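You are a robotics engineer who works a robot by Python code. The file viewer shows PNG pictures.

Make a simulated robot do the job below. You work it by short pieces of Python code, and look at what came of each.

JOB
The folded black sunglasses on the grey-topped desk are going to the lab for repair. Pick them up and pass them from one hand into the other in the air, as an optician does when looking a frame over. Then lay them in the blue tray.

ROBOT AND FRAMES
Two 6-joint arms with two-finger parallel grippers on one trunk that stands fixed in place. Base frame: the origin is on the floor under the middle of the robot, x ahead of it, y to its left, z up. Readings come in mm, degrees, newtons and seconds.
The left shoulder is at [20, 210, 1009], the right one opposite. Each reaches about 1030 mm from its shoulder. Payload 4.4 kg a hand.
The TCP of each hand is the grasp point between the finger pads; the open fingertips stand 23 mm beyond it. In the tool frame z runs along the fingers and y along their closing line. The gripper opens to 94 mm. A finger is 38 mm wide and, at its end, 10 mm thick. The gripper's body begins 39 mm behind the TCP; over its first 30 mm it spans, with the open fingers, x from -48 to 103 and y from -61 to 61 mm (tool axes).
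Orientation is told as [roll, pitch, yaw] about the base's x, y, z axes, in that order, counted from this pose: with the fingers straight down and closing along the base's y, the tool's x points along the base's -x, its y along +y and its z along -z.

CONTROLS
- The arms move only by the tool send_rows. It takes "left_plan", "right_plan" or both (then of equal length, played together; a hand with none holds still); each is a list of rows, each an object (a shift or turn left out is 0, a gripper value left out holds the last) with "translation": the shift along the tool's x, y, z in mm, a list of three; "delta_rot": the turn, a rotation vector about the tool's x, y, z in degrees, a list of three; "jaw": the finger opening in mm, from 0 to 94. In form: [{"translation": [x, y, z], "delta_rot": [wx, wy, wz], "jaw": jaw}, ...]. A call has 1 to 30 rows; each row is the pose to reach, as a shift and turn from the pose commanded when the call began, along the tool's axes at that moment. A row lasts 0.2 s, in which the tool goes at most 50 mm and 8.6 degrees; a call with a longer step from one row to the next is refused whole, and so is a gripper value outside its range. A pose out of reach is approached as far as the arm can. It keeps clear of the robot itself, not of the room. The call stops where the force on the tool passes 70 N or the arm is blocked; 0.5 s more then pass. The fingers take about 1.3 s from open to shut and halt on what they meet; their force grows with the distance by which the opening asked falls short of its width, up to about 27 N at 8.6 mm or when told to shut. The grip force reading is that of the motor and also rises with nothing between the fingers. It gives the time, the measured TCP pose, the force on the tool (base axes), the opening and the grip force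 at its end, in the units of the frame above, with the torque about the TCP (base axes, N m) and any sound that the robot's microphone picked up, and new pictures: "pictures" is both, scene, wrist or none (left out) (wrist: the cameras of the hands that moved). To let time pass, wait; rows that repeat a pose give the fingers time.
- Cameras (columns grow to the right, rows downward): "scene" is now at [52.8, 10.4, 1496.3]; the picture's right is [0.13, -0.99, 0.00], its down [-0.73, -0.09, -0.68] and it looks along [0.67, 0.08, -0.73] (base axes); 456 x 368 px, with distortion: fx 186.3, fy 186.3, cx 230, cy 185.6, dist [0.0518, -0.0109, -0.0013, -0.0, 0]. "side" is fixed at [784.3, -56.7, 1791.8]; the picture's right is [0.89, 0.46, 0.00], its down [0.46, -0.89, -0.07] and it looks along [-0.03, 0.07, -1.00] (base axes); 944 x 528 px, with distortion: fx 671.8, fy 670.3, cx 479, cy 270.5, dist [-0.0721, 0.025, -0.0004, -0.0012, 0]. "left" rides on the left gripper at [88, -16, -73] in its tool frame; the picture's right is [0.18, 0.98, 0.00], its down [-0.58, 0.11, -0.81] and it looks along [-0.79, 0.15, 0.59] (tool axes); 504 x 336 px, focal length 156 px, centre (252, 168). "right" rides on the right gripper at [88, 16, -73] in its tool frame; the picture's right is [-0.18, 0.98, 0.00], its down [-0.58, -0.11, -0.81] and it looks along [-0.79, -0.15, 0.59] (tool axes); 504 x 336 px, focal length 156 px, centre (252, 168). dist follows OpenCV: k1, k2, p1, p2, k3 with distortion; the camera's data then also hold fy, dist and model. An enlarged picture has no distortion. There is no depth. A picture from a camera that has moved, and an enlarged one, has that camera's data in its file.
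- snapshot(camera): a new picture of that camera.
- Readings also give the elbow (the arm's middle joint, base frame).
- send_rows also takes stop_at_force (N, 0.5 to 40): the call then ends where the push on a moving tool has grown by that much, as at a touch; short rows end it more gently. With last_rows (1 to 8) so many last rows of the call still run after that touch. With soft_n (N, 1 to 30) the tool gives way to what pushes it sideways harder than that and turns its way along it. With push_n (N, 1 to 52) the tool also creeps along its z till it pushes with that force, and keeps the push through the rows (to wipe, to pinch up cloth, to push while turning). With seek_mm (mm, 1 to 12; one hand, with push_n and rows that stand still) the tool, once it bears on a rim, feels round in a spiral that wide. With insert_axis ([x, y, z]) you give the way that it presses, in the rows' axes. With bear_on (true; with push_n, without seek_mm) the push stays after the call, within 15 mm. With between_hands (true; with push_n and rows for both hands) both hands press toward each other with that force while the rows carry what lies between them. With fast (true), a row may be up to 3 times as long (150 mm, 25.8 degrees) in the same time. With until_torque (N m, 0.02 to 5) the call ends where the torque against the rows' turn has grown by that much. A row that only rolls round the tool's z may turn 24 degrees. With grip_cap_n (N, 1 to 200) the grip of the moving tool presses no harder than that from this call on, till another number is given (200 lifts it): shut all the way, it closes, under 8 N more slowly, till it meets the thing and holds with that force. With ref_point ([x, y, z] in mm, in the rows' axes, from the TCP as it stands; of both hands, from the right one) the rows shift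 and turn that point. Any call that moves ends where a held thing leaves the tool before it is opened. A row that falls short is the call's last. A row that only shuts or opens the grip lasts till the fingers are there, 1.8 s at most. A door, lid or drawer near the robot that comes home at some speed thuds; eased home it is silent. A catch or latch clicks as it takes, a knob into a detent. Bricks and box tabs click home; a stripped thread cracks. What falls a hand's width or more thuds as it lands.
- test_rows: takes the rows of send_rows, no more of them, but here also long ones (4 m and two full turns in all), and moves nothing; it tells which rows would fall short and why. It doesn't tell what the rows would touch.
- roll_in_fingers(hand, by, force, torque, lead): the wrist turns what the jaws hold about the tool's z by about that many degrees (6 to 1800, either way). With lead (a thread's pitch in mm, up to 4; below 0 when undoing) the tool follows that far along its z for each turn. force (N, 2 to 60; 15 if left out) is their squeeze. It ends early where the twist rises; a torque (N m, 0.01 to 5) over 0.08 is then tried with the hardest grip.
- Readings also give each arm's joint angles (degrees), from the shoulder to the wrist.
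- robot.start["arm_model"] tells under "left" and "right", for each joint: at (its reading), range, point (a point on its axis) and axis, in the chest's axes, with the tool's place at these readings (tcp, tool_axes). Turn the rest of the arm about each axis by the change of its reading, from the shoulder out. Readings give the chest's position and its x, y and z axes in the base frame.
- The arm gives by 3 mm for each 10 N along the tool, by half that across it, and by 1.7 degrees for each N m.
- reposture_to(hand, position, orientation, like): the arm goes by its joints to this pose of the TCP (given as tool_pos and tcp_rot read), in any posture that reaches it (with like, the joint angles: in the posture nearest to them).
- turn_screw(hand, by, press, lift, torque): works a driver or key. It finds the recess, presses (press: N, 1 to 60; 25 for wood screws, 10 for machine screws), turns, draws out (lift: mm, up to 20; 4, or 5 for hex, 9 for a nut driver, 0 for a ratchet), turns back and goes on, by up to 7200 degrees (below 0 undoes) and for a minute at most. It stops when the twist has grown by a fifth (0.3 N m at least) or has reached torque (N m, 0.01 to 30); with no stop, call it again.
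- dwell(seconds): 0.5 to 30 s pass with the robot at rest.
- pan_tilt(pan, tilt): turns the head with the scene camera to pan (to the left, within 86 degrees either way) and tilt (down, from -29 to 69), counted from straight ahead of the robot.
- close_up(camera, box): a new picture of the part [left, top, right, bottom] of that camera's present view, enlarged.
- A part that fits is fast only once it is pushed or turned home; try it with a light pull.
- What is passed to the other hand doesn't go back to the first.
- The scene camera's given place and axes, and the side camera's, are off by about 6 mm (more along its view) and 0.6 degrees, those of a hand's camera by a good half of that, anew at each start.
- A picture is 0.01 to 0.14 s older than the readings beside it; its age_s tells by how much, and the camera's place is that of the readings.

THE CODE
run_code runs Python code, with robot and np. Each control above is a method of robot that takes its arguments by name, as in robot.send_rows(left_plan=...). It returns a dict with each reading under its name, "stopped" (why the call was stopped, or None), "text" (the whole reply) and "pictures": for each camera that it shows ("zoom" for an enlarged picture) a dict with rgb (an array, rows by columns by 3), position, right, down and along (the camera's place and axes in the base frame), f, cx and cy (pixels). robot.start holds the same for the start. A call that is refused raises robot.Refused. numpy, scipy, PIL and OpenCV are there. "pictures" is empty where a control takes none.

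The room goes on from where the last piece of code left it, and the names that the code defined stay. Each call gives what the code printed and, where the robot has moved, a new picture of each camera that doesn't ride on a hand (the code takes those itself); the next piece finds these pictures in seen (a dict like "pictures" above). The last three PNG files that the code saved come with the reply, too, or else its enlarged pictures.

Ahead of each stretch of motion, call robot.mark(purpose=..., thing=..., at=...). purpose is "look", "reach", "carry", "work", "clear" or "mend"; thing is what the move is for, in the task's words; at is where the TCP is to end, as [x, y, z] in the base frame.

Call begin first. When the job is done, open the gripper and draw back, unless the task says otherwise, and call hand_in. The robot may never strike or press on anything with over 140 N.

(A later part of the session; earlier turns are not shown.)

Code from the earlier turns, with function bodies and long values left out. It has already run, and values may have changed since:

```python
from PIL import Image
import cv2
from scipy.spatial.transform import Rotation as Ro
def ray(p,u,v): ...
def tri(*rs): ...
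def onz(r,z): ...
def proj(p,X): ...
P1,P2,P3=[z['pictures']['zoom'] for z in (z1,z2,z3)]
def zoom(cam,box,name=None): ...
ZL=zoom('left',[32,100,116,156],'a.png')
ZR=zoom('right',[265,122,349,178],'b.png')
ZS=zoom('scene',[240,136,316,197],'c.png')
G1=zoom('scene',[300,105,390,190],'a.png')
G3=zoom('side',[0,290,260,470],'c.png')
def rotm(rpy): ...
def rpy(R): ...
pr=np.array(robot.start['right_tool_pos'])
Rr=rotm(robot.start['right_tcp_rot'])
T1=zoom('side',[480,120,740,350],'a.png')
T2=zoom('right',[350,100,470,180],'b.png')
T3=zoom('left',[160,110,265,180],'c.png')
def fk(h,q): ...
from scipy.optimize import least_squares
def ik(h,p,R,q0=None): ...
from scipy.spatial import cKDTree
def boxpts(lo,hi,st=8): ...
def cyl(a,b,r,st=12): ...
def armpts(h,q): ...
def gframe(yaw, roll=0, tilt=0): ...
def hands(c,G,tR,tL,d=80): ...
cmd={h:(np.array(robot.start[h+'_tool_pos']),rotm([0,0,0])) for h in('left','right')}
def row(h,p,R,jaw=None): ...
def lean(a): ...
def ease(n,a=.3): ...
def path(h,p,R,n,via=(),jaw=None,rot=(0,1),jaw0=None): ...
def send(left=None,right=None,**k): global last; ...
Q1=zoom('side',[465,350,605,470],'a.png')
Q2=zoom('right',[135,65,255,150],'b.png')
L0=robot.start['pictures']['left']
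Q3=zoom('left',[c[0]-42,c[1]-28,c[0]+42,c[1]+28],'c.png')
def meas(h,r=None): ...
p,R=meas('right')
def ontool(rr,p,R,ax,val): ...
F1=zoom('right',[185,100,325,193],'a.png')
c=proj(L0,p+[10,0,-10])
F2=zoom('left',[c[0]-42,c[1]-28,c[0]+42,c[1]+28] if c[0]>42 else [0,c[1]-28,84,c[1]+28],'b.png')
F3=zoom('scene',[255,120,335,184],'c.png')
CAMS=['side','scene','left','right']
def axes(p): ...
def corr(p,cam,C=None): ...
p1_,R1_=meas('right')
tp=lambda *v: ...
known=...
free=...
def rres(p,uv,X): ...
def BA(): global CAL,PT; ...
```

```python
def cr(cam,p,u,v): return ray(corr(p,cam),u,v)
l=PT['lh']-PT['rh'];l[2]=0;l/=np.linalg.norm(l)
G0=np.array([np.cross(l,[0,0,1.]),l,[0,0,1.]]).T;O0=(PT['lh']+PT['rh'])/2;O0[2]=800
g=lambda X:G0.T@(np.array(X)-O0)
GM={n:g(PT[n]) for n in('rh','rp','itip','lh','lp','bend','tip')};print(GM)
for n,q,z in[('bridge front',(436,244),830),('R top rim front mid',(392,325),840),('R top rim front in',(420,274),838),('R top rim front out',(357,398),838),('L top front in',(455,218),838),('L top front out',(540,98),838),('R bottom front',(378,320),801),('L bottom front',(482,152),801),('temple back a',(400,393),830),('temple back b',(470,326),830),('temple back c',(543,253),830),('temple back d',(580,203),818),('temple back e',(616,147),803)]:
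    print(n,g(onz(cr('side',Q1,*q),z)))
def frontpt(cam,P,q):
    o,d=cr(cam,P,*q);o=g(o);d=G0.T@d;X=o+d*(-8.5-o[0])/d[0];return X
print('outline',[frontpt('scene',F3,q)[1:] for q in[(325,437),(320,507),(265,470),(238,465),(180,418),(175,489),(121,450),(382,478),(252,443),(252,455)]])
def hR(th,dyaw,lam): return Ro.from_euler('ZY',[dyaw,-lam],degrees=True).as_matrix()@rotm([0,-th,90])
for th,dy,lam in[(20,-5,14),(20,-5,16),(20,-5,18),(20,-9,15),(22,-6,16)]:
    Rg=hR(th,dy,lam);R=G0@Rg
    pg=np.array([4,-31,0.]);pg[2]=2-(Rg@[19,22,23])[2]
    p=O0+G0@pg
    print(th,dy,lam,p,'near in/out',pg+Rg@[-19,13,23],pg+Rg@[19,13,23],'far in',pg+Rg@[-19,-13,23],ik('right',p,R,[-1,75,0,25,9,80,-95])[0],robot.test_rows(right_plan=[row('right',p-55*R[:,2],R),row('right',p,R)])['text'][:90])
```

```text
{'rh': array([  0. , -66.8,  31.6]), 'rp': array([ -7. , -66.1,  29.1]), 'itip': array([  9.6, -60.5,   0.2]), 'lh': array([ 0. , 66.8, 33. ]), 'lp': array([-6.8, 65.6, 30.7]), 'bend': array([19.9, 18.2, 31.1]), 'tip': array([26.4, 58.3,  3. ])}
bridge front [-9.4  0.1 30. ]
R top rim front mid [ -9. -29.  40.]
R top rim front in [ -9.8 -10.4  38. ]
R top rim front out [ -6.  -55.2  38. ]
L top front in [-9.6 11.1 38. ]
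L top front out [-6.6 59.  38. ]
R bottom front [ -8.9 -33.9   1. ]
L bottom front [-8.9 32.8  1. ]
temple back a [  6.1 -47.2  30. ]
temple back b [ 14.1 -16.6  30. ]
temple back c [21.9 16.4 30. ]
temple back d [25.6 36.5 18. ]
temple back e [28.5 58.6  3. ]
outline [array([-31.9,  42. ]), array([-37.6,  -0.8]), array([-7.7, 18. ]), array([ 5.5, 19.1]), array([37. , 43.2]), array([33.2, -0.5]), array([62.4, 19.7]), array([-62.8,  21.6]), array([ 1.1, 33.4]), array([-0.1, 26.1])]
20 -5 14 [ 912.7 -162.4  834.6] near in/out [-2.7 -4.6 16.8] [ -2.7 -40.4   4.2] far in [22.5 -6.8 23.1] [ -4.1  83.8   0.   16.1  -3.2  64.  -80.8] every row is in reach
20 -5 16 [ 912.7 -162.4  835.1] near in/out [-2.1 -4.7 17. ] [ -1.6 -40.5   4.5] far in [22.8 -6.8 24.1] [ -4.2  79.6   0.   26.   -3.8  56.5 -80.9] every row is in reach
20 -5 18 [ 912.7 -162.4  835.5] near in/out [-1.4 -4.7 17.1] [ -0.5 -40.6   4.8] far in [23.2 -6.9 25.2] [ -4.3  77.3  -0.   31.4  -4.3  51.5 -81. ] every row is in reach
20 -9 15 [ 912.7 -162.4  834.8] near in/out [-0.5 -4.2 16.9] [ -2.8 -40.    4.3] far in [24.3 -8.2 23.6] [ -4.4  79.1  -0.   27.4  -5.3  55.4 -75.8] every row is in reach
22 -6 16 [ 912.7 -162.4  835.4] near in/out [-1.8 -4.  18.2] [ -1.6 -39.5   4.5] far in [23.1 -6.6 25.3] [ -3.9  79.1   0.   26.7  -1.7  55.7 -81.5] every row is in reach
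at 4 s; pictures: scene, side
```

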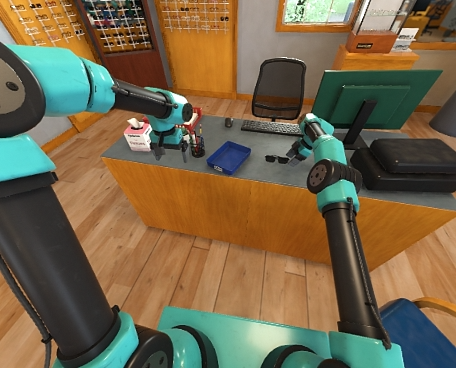

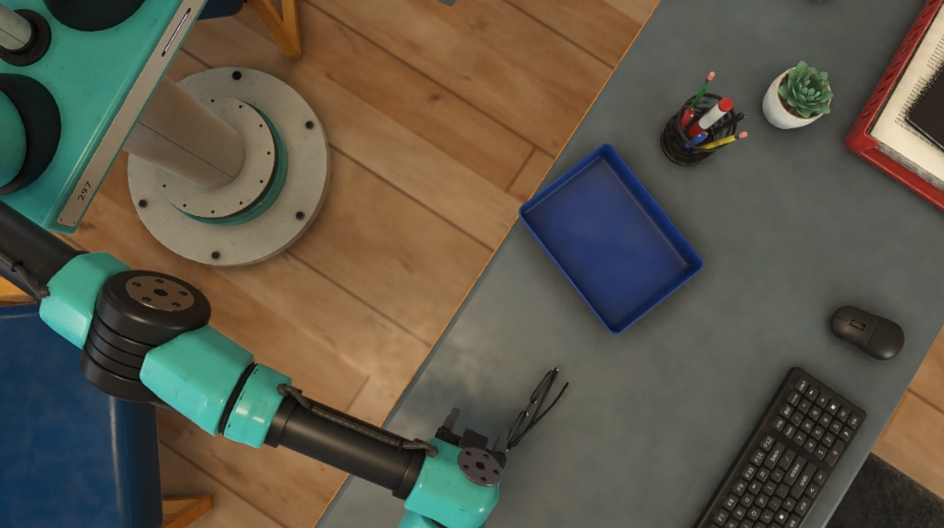

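```python
def toolray(rr,p,R): return R.T@(rr[0]-p),R.T@rr[1]
print('box top',tri(toolray(cr('side',G3,628,369),pr,Rr),toolray(cr('scene',F3,478,243),p1_,R1_)),tri(toolray(cr('side',G3,665,293),pr,Rr),toolray(cr('scene',F3,497,280),p1_,R1_)))
a5=np.array([-.4274,.904,0]);w0=pr+[0,0,177]
X=tri(cr('scene',G1,311,152),(w0,a5))[0];print('cap offset',(X-w0)@a5)
BODY=np.vstack([boxpts([-34,-61,-97],[34,61,-39]),boxpts([-50,-17,-90],[0,17,-46]),boxpts([70,-34,-100],[112,34,-56])])
def hL(th,dyaw=-2,lam=0): return Ro.from_euler('ZY',[dyaw,-lam],degrees=True).as_matrix()@rotm([0,-th,-90])
for tR,tL in[(16,28),(16,33),(20,30)]:
 for lam in(0,13):
  for c,yaw,roll in[([810,-50,920],20,-20),([810,-50,920],30,-20),([800,-60,920],40,-20),([810,-50,920],30,-30),([800,-60,920],30,-10)]:
    G=gframe(yaw,roll);c=np.array(c,float)
    a,A=c+G@[-2,-31,33],G@hR(tR,-2,lam);b,B=c+G@[9,42,31],G@hL(tL)
    qr,er=ik('right',a,A,[-9,68,0,38,8,86,-108]);ql,el=ik('left',b,B,[-19,59,0,67,-10,35,-42])
    dd=cKDTree(armpts('right',qr)).query(armpts('left',ql))[0].min()
    print(tR,tL,lam,yaw,roll,'clear %.0f'%dd,'err %.0f %.0f'%(er,el),qr.round(),ql.round())
```

```text
box top (array([-58.8,   2.7, -88.7]), [3.2, 3.2]) (array([-57.8,  30.1, -91.2]), [3.6, 3.6])
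cap offset 109.00358000000003
16 28 0 20 -20 clear 2 err 0 0 [ -12.   56.   -0.   64.   -0.   47. -101.] [-20.  55.   0.  78. -16.  24. -48.]
16 28 0 30 -20 clear 16 err 0 0 [ -12.   59.   -0.   57.    3.   54. -112.] [-21.  53.  -0.  85. -39.  19. -17.]
16 28 0 40 -20 clear 16 err 0 0 [ -11.   60.    0.   54.    5.   60. -123.] [-21.  52.  -0.  92. -65.  19.  18.]
16 28 0 30 -30 clear 16 err 0 0 [ -10.   55.   -0.   66.   10.   41. -121.] [-17.  52.   0.  95. -96.  15.  32.]
16 28 0 30 -10 clear 2 err 0 0 [ -12.   62.    0.   50.   -1.   67. -107.] [-21.  55.  -0.  76. -13.  30. -37.]
16 28 13 20 -20 clear 4 err 0 0 [ -12.   53.    0.   73.    6.   29. -110.] [-20.  55.   0.  78. -16.  24. -48.]
16 28 13 30 -20 clear 16 err 0 0 [ -10.   55.   -0.   66.   12.   38. -124.] [-21.  53.  -0.  85. -39.  19. -17.]
16 28 13 40 -20 clear 16 err 0 0 [  -9.   56.    0.   62.   16.   47. -136.] [-21.  52.  -0.  92. -65.  19.  18.]
16 28 13 30 -30 clear 16 err 0 0 [  -9.   53.    0.   71.   27.   30. -141.] [-17.  52.   0.  95. -96.  15.  32.]
16 28 13 30 -10 clear 4 err 0 0 [ -11.   57.    0.   62.    4.   49. -115.] [-21.  55.  -0.  76. -13.  30. -37.]
16 33 0 20 -20 clear 4 err 0 0 [ -12.   56.   -0.   64.   -0.   47. -101.] [-19.  54.  -0.  77.  -4.  22. -60.]
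16 33 0 30 -20 clear 22 err 0 0 [ -12.   59.   -0.   57.    3.   54. -112.] [-20.  53.  -0.  86. -34.  14. -23.]
16 33 0 40 -20 clear 22 err 0 0 [ -11.   60.    0.   54.    5.   60. -123.] [-19.  51.   0.  95. -82.  13.  33.]
16 33 0 30 -30 clear 22 err 0 0 [ -10.   55.   -0.   66.   10.   41. -121.] [ -14.   51.    0.   95. -117.    9.   50.]
16 33 0 30 -10 clear 10 err 0 0 [ -12.   62.    0.   50.   -1.   67. -107.] [-20.  55.  -0.  76.  -5.  26. -45.]
16 33 13 20 -20 clear 2 err 0 0 [ -12.   53.    0.   73.    6.   29. -110.] [-19.  54.  -0.  77.  -4.  22. -60.]
16 33 13 30 -20 clear 22 err 0 0 [ -10.   55.   -0.   66.   12.   38. -124.] [-20.  53.  -0.  86. -34.  14. -23.]
16 33 13 40 -20 clear 22 err 0 0 [  -9.   56.    0.   62.   16.   47. -136.] [-19.  51.   0.  95. -82.  13.  33.]
16 33 13 30 -30 clear 22 err 0 0 [  -9.   53.    0.   71.   27.   30. -141.] [ -14.   51.    0.   95. -117.    9.   50.]
16 33 13 30 -10 clear 5 err 0 0 [ -11.   57.    0.   62.    4.   49. -115.] [-20.  55.  -0.  76.  -5.  26. -45.]
20 30 0 20 -20 clear 8 err 0 0 [ -11.   57.    0.   62.    5.   49. -105.] [-20.  55.  -0.  78. -12.  23. -52.]
20 30 0 30 -20 clear 22 err 0 0 [ -11.   60.    0.   55.    7.   58. -116.] [-20.  53.  -0.  86. -38.  17. -18.]
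20 30 0 40 -20 clear 22 err 0 0 [ -10.   61.    0.   51.    9.   65. -126.] [-20.  52.   0.  93. -71.  17.  23.]
20 30 0 30 -30 clear 22 err 0 0 [  -9.   56.    0.   63.   15.   46. -126.] [ -16.   52.   -0.   95. -103.   13.   38.]
20 30 0 30 -10 clear 15 err 0 0 [ -11.   63.    0.   47.    3.   70. -109.] [-21.  55.  -0.  76. -10.  28. -40.]
20 30 13 20 -20 clear 5 err 0 0 [ -11.   53.   -0.   70.   13.   33. -117.] [-20.  55.  -0.  78. -12.  23. -52.]
20 30 13 30 -20 clear 22 err 0 0 [  -9.   56.    0.   63.   17.   43. -128.] [-20.  53.  -0.  86. -38.  17. -18.]
20 30 13 40 -20 clear 22 err 0 0 [  -8.   57.   -0.   59.   19.   52. -138.] [-20.  52.   0.  93. -71.  17.  23.]
20 30 13 30 -30 clear 22 err 0 0 [  -8.   54.   -0.   68.   30.   35. -144.] [ -16.   52.   -0.   95. -103.   13.   38.]
20 30 13 30 -10 clear 17 err 0 0 [ -10.   58.    0.   59.    9.   53. -118.] [-21.  55.  -0.  76. -10.  28. -40.]
at 4 s; pictures: none, as the robot has not moved
```

```python
RgR=hR(18,-3,13);Rp=G0@RgR
pg=np.array([-1.5,-32,0.]);pg[2]=2-(RgR@[19,24+7,23])[2];pp=O0+G0@pg;print(pg,pp,ik('right',pp,Rp,[-1,75,0,25,9,80,-95])[0])
pre=pp-52*Rp[:,2]
rows=path('right',pre,Rp,7,via=[(cmd['right'][0]+pre)/2+[10,-5,14]],jaw=48)
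t=robot.test_rows(right_plan=rows+[row('right',pp,Rp)]);print(t['text'])
assert 'every row' in t['text']
robot.mark(purpose='reach',thing='folded black sunglasses',at=pp.tolist())
r=send(right=rows,pictures='wrist')
def zat(cam,X,w,name=None,marks=()):
    s=robot.snapshot(camera=cam)['pictures'][cam];H,W=s['rgb'].shape[:2]
    c=proj(corr(s,cam),X);h=w*H/W
    u=np.clip(c[0],w/2,W-w/2);v=np.clip(c[1],h/2,H-h/2)
    p=zoom(cam,[u-w/2,v-h/2,u+w/2,v+h/2],name)
    if len(marks):
        im=p['rgb'].copy()
        for m in marks:cv2.circle(im,tuple(int(k) for k in np.clip(proj(corr(p,cam),m).round(),-9999,9999)),5,(255,60,60),1)
        Image.fromarray(im).save(name)
    return p
M=[PT[n] for n in GM]
A1=zat('right',O0+[0,-20,30],180,'a.png',M);A2=zat('left',O0+[0,-20,40],100,'b.png',M);A3=zat('side',O0+[0,0,30],220,'c.png',M)
```

```text
[ -1.5 -32.   36. ] [ 907.2 -163.   836. ] [ -4.4  82.5  -0.   18.9  -4.8  64.3 -81.3]
every row is in reach
right cmd [ 894.1 -177.5  884.2] [-13.6 -17.5  86.8]
time_s: 5.8
left_tool_pos: [572.4, 303.1, 1078.2]
left_tcp_rot: [-0.1, -0.1, 0.1]
left_force: [-0.3, -0.1, -0.6]
left_torque: [0.01, -0.01, -0.02]
left_opening: 94.2
left_finger_force: 0.0
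left_joint angles: [-6.3, 21.0, 0.0, 104.6, -23.5, 58.8, 19.3]
left_elbow: [227.4, 331.6, 1413.4]
right_tool_pos: [893.0, -176.9, 883.8]
right_tcp_rot: [-13.6, -17.4, 86.8]
right_force: [-0.4, 0.3, -0.6]
right_torque: [-0.02, 0.02, 0.0]
right_opening: 48.1
right_finger_force: 0.1
right_joint angles: [-4.7, 72.1, 0.0, 34.8, -5.2, 58.9, -80.5]
right_elbow: [475.0, -209.9, 1122.7]
right joints allow a turn about the tool's z of: [250.0, -90.0]
chest position: [-1.6, -0.4, 1008.3]
chest axes: [[1.0, 0.0, 0.0], [0.0, 1.0, 0.0], [0.0, 0.0, 1.0]]
head pan, tilt: [7.2, 47.2]
at 6 s; pictures: scene, side, a.png, b.png, c.png
```

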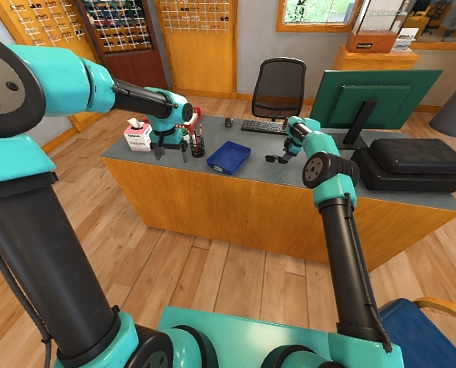

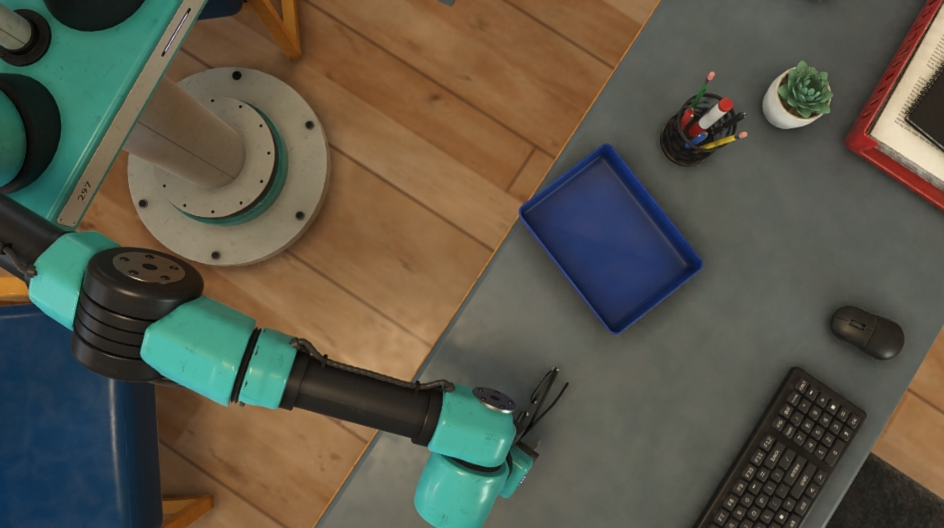

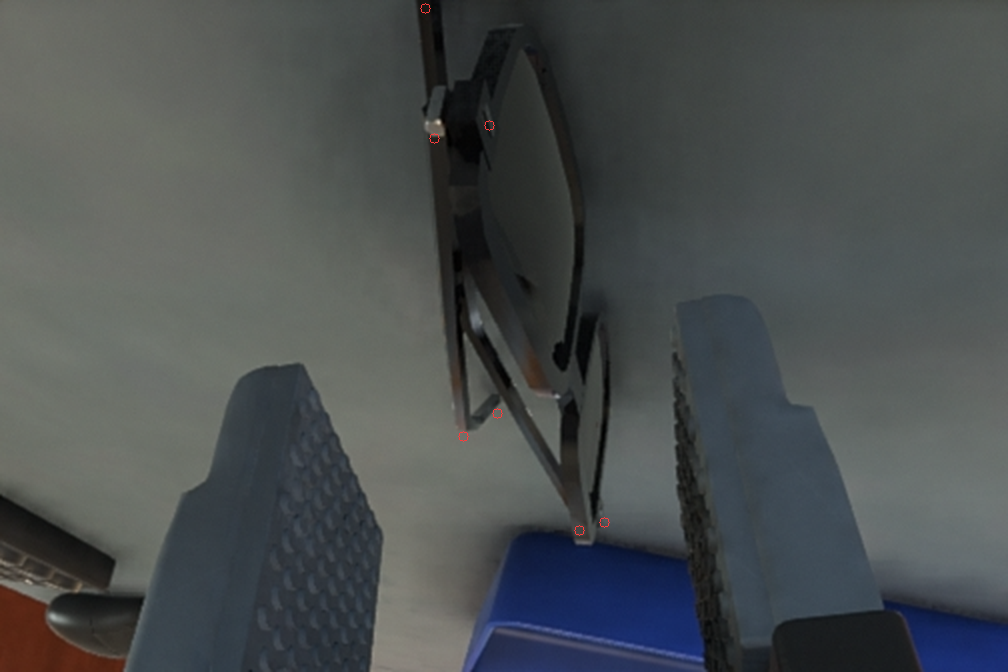

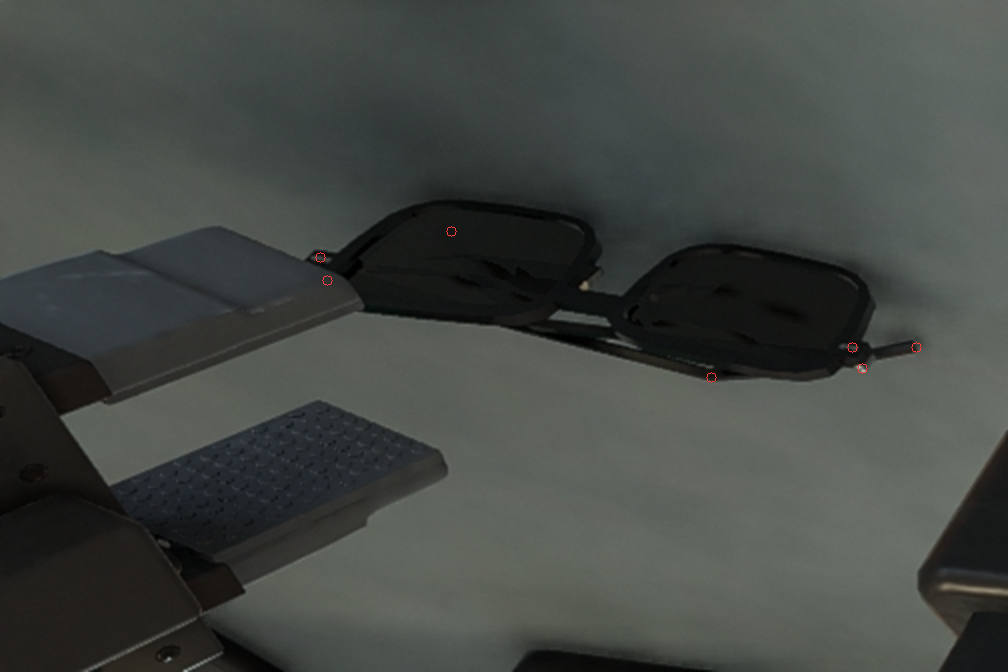

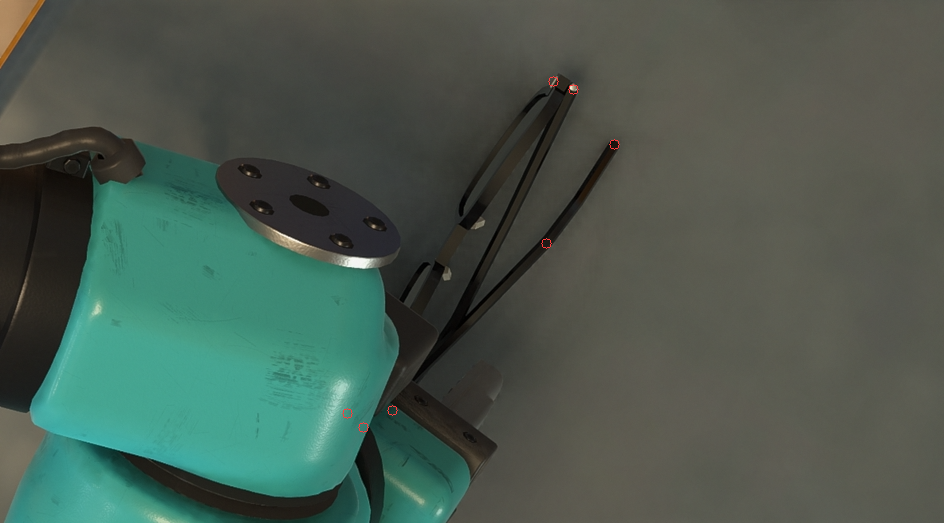

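```python
pp2=pp+[0.7,-0.4,-0.3]
r=send(right=path('right',pp2,Rp,6),stop_at_force=6)
A1=zat('right',O0+[0,-40,25],200,'a.png',M);A2=zat('left',O0+[0,-20,25],90,'b.png',M);A3=zat('scene',O0+[0,-20,30],76,'c.png',M)
```

```text
right cmd [ 907.9 -163.4  835.7] [-13.6 -17.5  86.8]
time_s: 8.5
left_tool_pos: [572.4, 303.1, 1078.2]
left_tcp_rot: [-0.1, -0.1, 0.1]
left_force: [0.1, 0.5, 0.7]
left_torque: [0.01, -0.03, 0.0]
left_opening: 94.2
left_finger_force: 0.0
left_joint angles: [-6.3, 21.0, 0.0, 104.6, -23.5, 58.8, 19.3]
left_elbow: [227.4, 331.6, 1413.4]
right_tool_pos: [907.7, -163.3, 836.2]
right_tcp_rot: [-13.7, -17.4, 86.9]
right_force: [-1.0, 0.5, 0.2]
right_torque: [0.03, 0.01, 0.0]
right_opening: 48.1
right_finger_force: 0.0
right_joint angles: [-4.4, 81.3, 0.0, 21.7, -4.9, 62.7, -81.2]
right_elbow: [487.2, -184.4, 1051.0]
right joints allow a turn about the tool's z of: [250.0, -90.0]
chest position: [-1.6, -0.4, 1008.3]
chest axes: [[1.0, 0.0, 0.0], [0.0, 1.0, 0.0], [0.0, 0.0, 1.0]]
head pan, tilt: [7.2, 47.2]
at 8 s; pictures: scene, side, a.png, b.png, c.png
```

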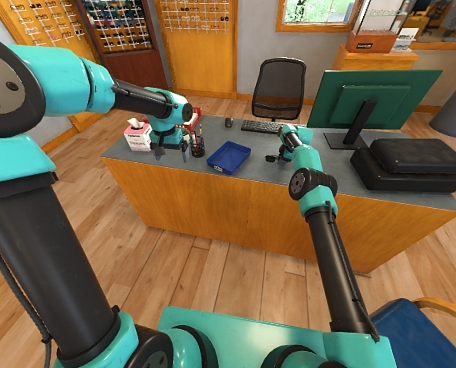

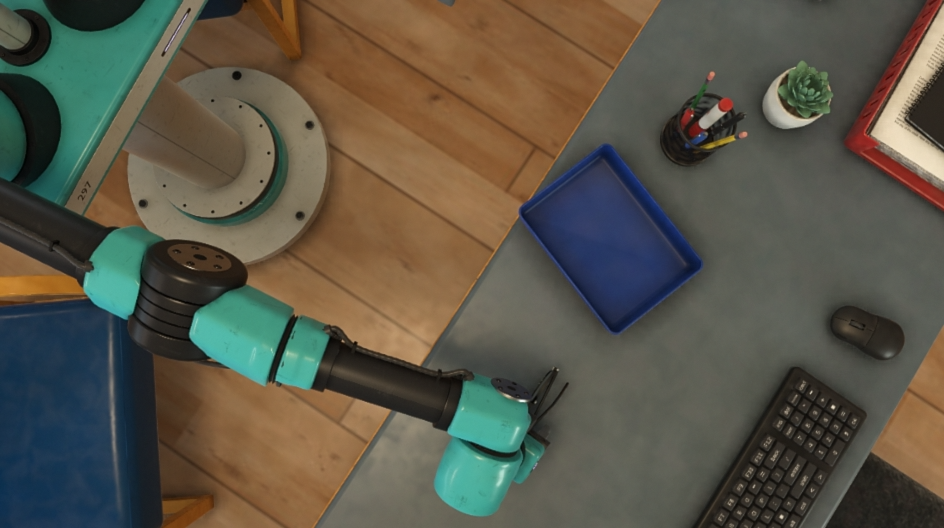

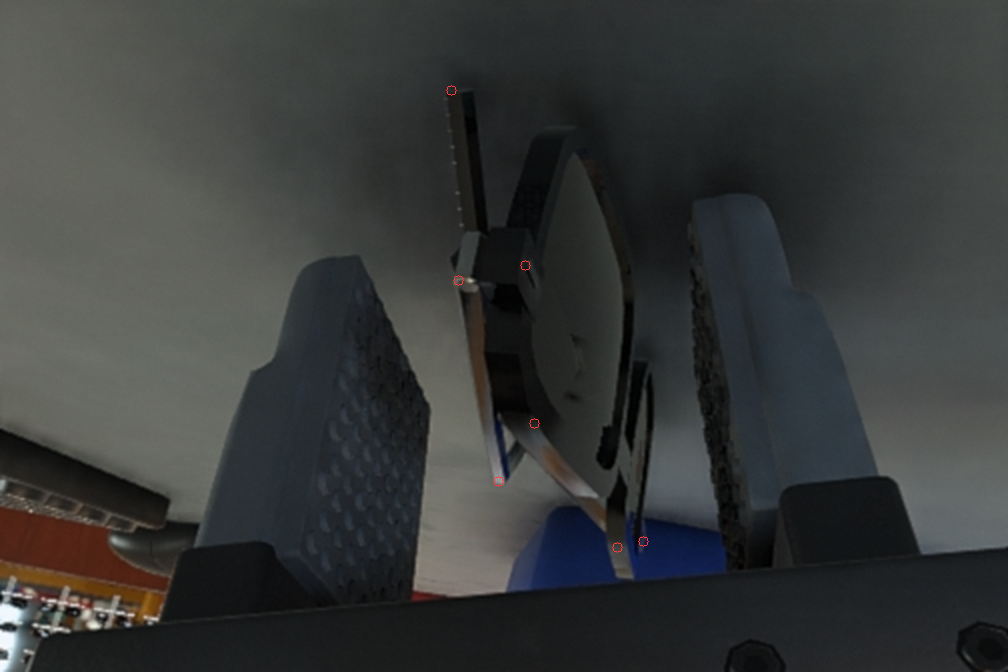

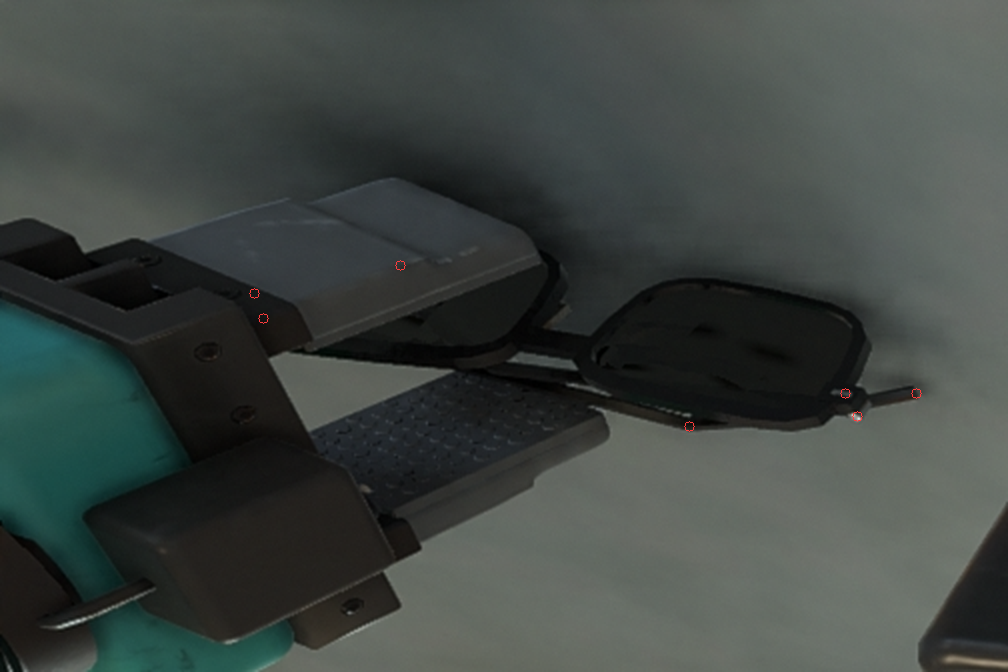

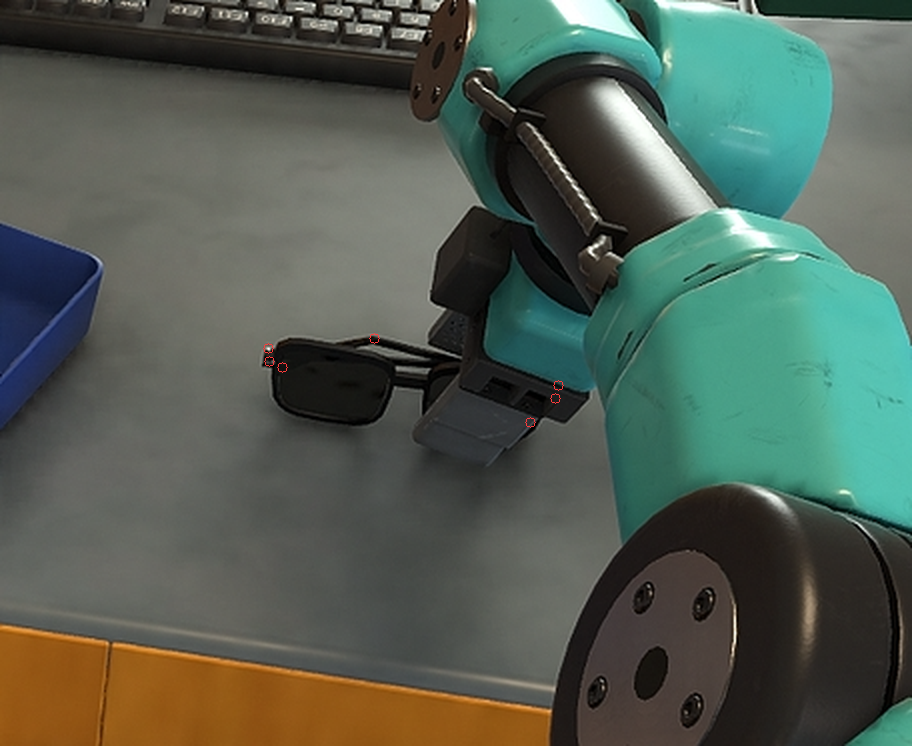

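```python
rows=[row('right',pp2+[0,0,-.4],Rp,38),row('right',pp2+[-.2,0,-1.2],Rp,28),row('right',pp2+[-.4,0,-2.2],Rp,16),row('right',pp2+[-.4,0,-2.2],Rp,0)]
r=send(right=rows,grip_cap_n=11)
A1=zat('right',O0+[0,-40,25],200,'a.png',M);A2=zat('left',O0+[0,-20,25],90,'b.png',M);A3=zat('scene',O0+[0,-20,30],76,'c.png',M)
```

```text
right cmd [ 907.5 -163.4  833.5] [-13.6 -17.5  86.8]
time_s: 10.2
left_tool_pos: [572.3, 303.1, 1078.2]
left_tcp_rot: [-0.1, -0.1, 0.1]
left_force: [0.1, -0.1, -0.7]
left_torque: [0.0, -0.02, 0.01]
left_opening: 94.2
left_finger_force: 0.1
left_joint angles: [-6.3, 21.0, 0.0, 104.6, -23.5, 58.8, 19.3]
left_elbow: [227.4, 331.6, 1413.4]
right_tool_pos: [906.9, -163.6, 834.4]
right_tcp_rot: [-13.8, -17.4, 86.9]
right_force: [-0.1, -0.4, 2.2]
right_torque: [0.0, -0.01, 0.0]
right_opening: 24.2
right_finger_force: 9.2
right_joint angles: [-4.4, 80.7, 0.0, 23.4, -4.9, 61.7, -81.2]
right_elbow: [487.8, -187.2, 1054.0]
right joints allow a turn about the tool's z of: [250.0, -90.0]
chest position: [-1.6, -0.4, 1008.3]
chest axes: [[1.0, 0.0, 0.0], [0.0, 1.0, 0.0], [0.0, 0.0, 1.0]]
head pan, tilt: [7.2, 47.2]
at 10 s; pictures: scene, side, a.png, b.png, c.png
```

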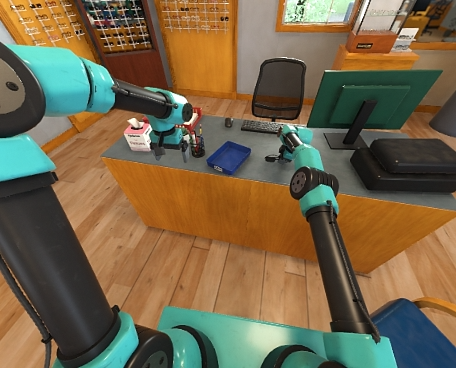

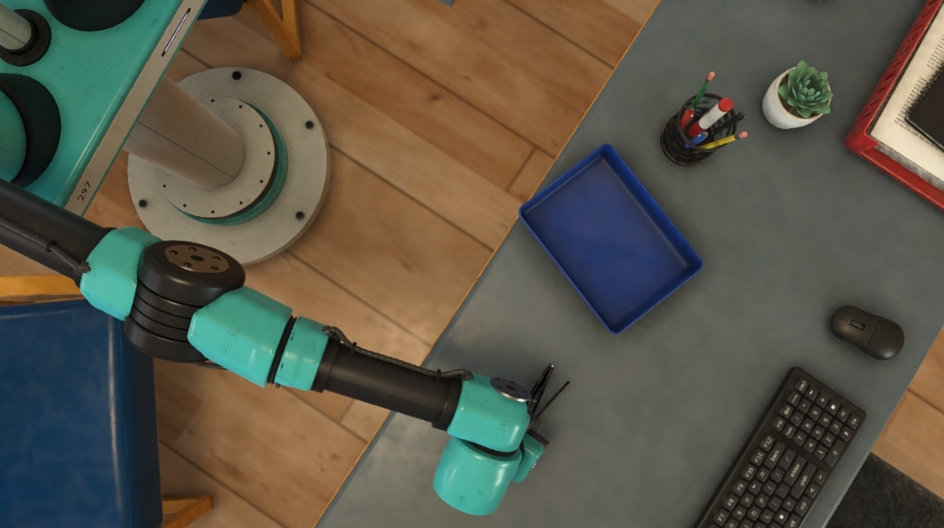

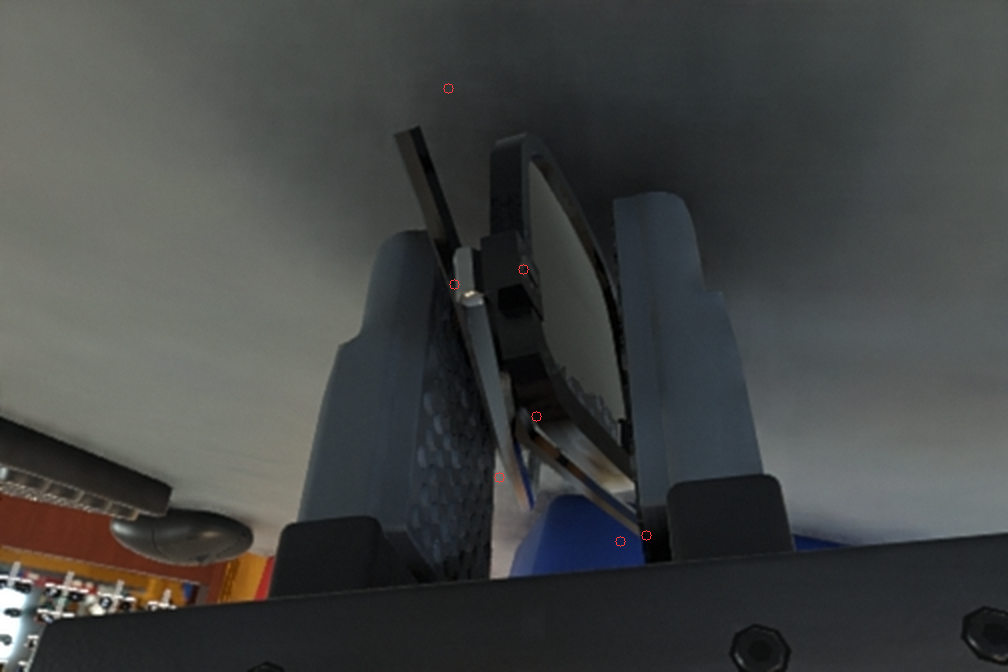

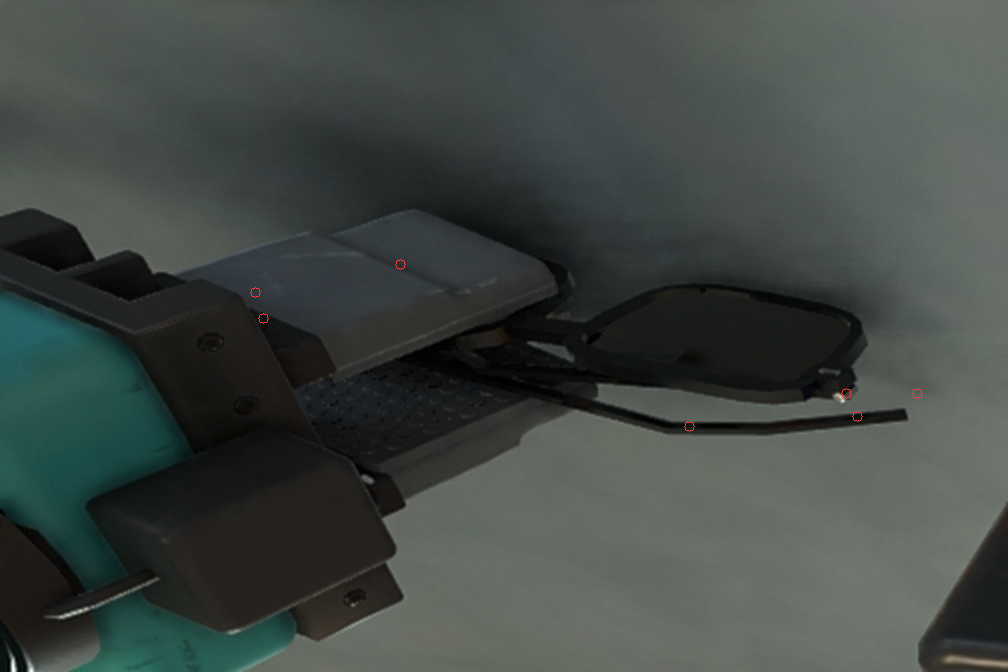

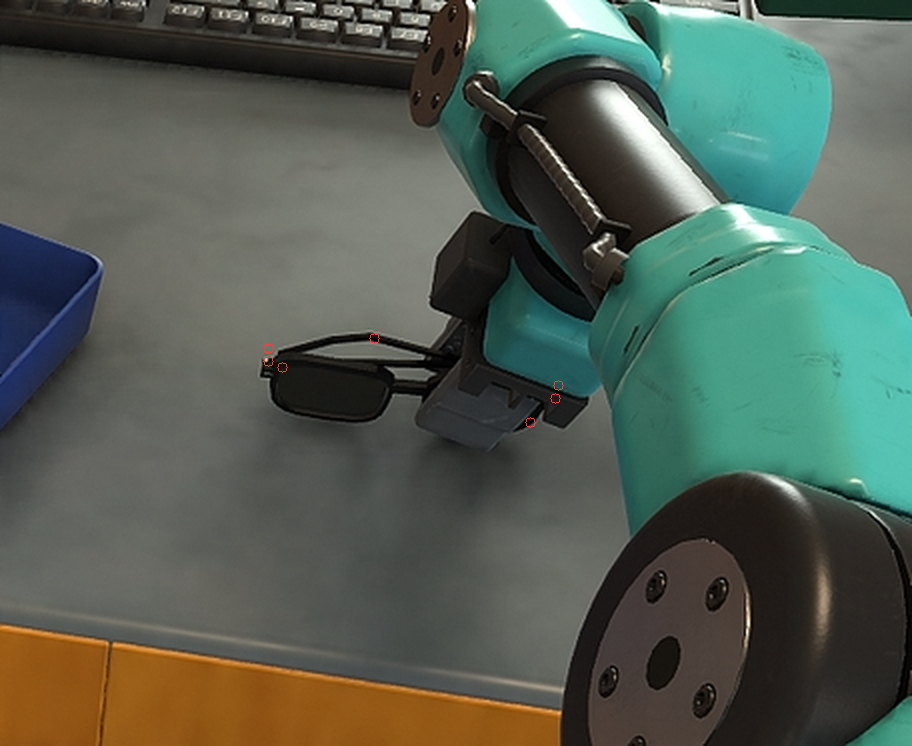

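```python
def fitg(obs,O,G):
    def f(x):
        GG=G@Ro.from_rotvec(x[3:],degrees=True).as_matrix()
        return np.concatenate([rres(corr(p,c),uv,O+x[:3]+GG@GM[n]) for c,p,n,uv in obs]+[x*.01])
    s=least_squares(f,np.zeros(6));print('delta',s.x,'res',np.linalg.norm(s.fun[:-6].reshape(-1,3),axis=1))
    return O+s.x[:3],G@Ro.from_rotvec(s.x[3:],degrees=True).as_matrix()
O1,G1_=fitg([('right',A1,'rh',(472,297)),('right',A1,'rp',(527,276)),('right',A1,'itip',(408,130)),('right',A1,'bend',(533,503)),
('left',A2,'lh',(840,398)),('left',A2,'lp',(829,372)),('left',A2,'tip',(906,415)),('left',A2,'bend',(672,428)),('scene',A3,'lh',(269,359)),('scene',A3,'lp',(267,372))],O0,G0)
p,R=meas('right');pgR=G1_.T@(p-O1);RgR=G1_.T@R;print('right hand in glasses frame',pgR,rpy(RgR))
print('inner tips',pgR+RgR@[-19,12,23],pgR+RgR@[-19,-12,23])
RgL=hL(30,-3);pgL=np.array([9.,39,31.5]);print('left tips',pgL+RgL@[-19,17,23],pgL+RgL@[19,17,23])
for c,yaw,roll in[([815,-50,915],28,-20),([815,-50,915],33,-20),([815,-50,915],33,-15),([800,-30,915],35,-15),([790,-20,915],38,-15),([790,-20,915],38,-10)]:
    G=gframe(yaw,roll);c=np.array(c,float)
    a,A=c+G@pgR,G@RgR;b,B=c+G@pgL,G@RgL
    qr,er=ik('right',a,A,[-9,68,0,38,8,86,-108]);ql,el=ik('left',b,B,[-19,59,0,67,-10,35,-42])
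    PR,PL=armpts('right',qr),armpts('left',ql);n=len(BODY)
    t=robot.test_rows(right_plan=[row('right',a,A),row('right',a,A)],left_plan=[row('left',b-65*B[:,2],B),row('left',b,B)])
    print(c,yaw,roll,'clear %.0f wrists %.0f'%(cKDTree(PR).query(PL)[0].min(),cKDTree(PR[n:]).query(PL[n:])[0].min()),qr.round(),ql.round(),t['text'][:200])
```

```text
delta [  2.4   0.4   2.4   0.3 -14.2   3. ] res [0.4 1.  0.5 2.2 0.  0.5 1.2 0.8 1.4 0.5]
right hand in glasses frame [  2.2 -33.   32.4] [  1.  -16.5  83.9]
inner tips [-7.5 -7.1 15.9] [16.4 -9.5 15.5]
left tips [24.5 10.2 21.1] [26.2 43.1  2.1]
[815. -50. 915.] 28 -20 clear 17 wrists 33 [ -11.   60.    0.   55.    3.   54. -107.] [-20.  55.   0.  82. -28.  19. -30.] every row is in reach
[815. -50. 915.] 33 -20 clear 17 wrists 43 [ -11.   62.    0.   52.    4.   58. -112.] [-20.  54.  -0.  85. -43.  17. -12.] every row is in reach
[815. -50. 915.] 33 -15 clear 17 wrists 19 [ -12.   64.   -0.   46.    2.   66. -109.] [-20.  55.   0.  79. -23.  23. -29.] every row is in reach
[800. -30. 915.] 35 -15 clear 17 wrists 34 [ -13.   63.   -0.   50.    2.   64. -109.] [-20.  52.  -0.  85. -29.  19. -22.] every row is in reach
[790. -20. 915.] 38 -15 clear 17 wrists 42 [ -14.   63.    0.   51.    2.   64. -112.] [-19.  50.  -0.  91. -40.  17.  -9.] every row is in reach
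[790. -20. 915.] 38 -10 clear 15 wrists 15 [ -15.   65.   -0.   45.   -0.   71. -109.] [-19.  51.   0.  85. -20.  22. -26.] every row is in reach
at 10 s; pictures: scene, side
```

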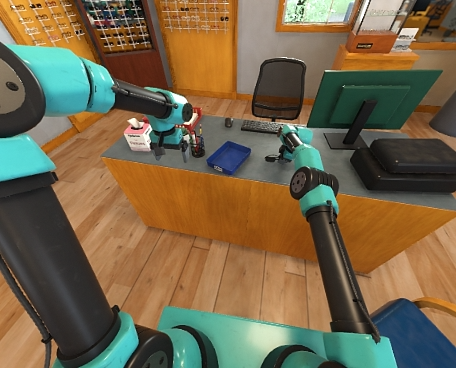

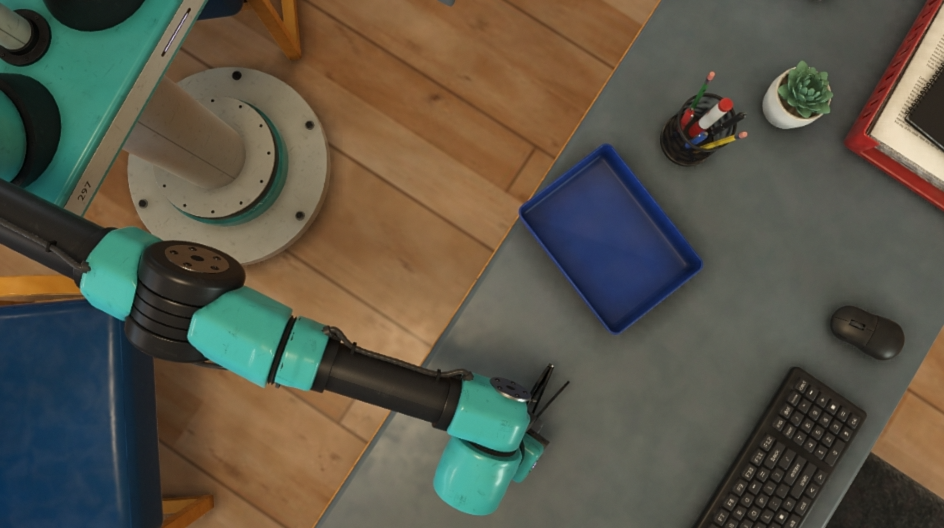

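```python
GH=gframe(30,-20);OH=np.array([815.,-50,922])
a,A=OH+GH@pgR,GH@RgR;b,B=OH+GH@pgL,GH@RgL;bpre=b-62*B[:,2]
n=16
rr=path('right',a,A,n,via=[cmd['right'][0]+[-18,0,105]],rot=(.15,1))
ll=path('left',bpre,B,n,via=[bpre-110*B[:,2]],jaw=62)
def poseof(h,e):
    p0,Rc=cmd[h];return p0+Rc@np.array(e['translation']),Rc@Ro.from_rotvec(e['delta_rot'],degrees=True).as_matrix()
def check(ll,rr):
    qr,ql=last['right_joint angles'],last['left_joint angles'];out=[]
    for x,y in zip(ll,rr):
        qr,_=ik('right',*poseof('right',y),qr);ql,_=ik('left',*poseof('left',x),ql)
        out.append(cKDTree(armpts('right',qr)).query(armpts('left',ql))[0].min())
    print('clearance',np.round(out),qr,ql);return min(out)
assert check(ll,rr)>25
t=robot.test_rows(left_plan=ll,right_plan=rr);print(t['text']);assert 'every row' in t['text']
robot.mark(purpose='carry',thing='folded black sunglasses',at=a.tolist())
r=send(left=ll,right=rr)
p,R=meas('right');G2_=R@RgR.T;O2=p-G2_@pgR;M=[O2+G2_@GM[k] for k in GM]
A1=zat('right',O2+G2_@[0,-40,25],200,'a.png',M);A2=zat('left',O2+G2_@[5,30,25],190,'b.png',M);A3=zat('scene',O2+[0,10,50],100,'c.png',M)
```

```text
clearance [362. 354. 337. 311. 282. 252. 222. 192. 161. 131. 102.  69.  47.  38.
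  36.  36.] [ -11.4   60.3    0.    53.7    3.6   56.5 -108.8] [-21.5  46.9  -0.   88.5 -31.6  20.2 -24.6]
every row is in reach
left cmd [ 763.4    1.  1005.7] [ 22.5 -27.  -73.9]
right cmd [823.7 -83.1 953.2] [-19.9 -17.6 120.1]
time_s: 13.8
left_tool_pos: [761.6, 2.3, 1004.0]
left_tcp_rot: [22.6, -26.9, -73.6]
left_force: [0.0, -0.3, 0.7]
left_torque: [0.02, 0.0, 0.0]
left_opening: 62.0
left_finger_force: 0.1
left_joint angles: [-21.5, 46.6, 0.0, 89.6, -33.5, 19.6, -22.6]
left_elbow: [359.9, 184.2, 1332.0]
right_tool_pos: [821.6, -81.8, 953.0]
right_tcp_rot: [-19.8, -17.5, 120.2]
right_force: [-0.5, -0.2, -1.3]
right_torque: [0.04, 0.0, 0.01]
right_opening: 24.1
right_finger_force: 9.4
right_joint angles: [-11.6, 60.0, 0.0, 54.5, 3.5, 56.1, -108.8]
right_elbow: [435.7, -199.3, 1227.9]
left joints allow a turn about the tool's z of: [150.0, -150.0]
right joints allow a turn about the tool's z of: [280.0, -60.0]
chest position: [-1.6, -0.4, 1008.3]
chest axes: [[1.0, 0.0, 0.0], [0.0, 1.0, 0.0], [0.0, 0.0, 1.0]]
head pan, tilt: [7.2, 47.2]
at 14 s; pictures: scene, side, a.png, b.png, c.png
```

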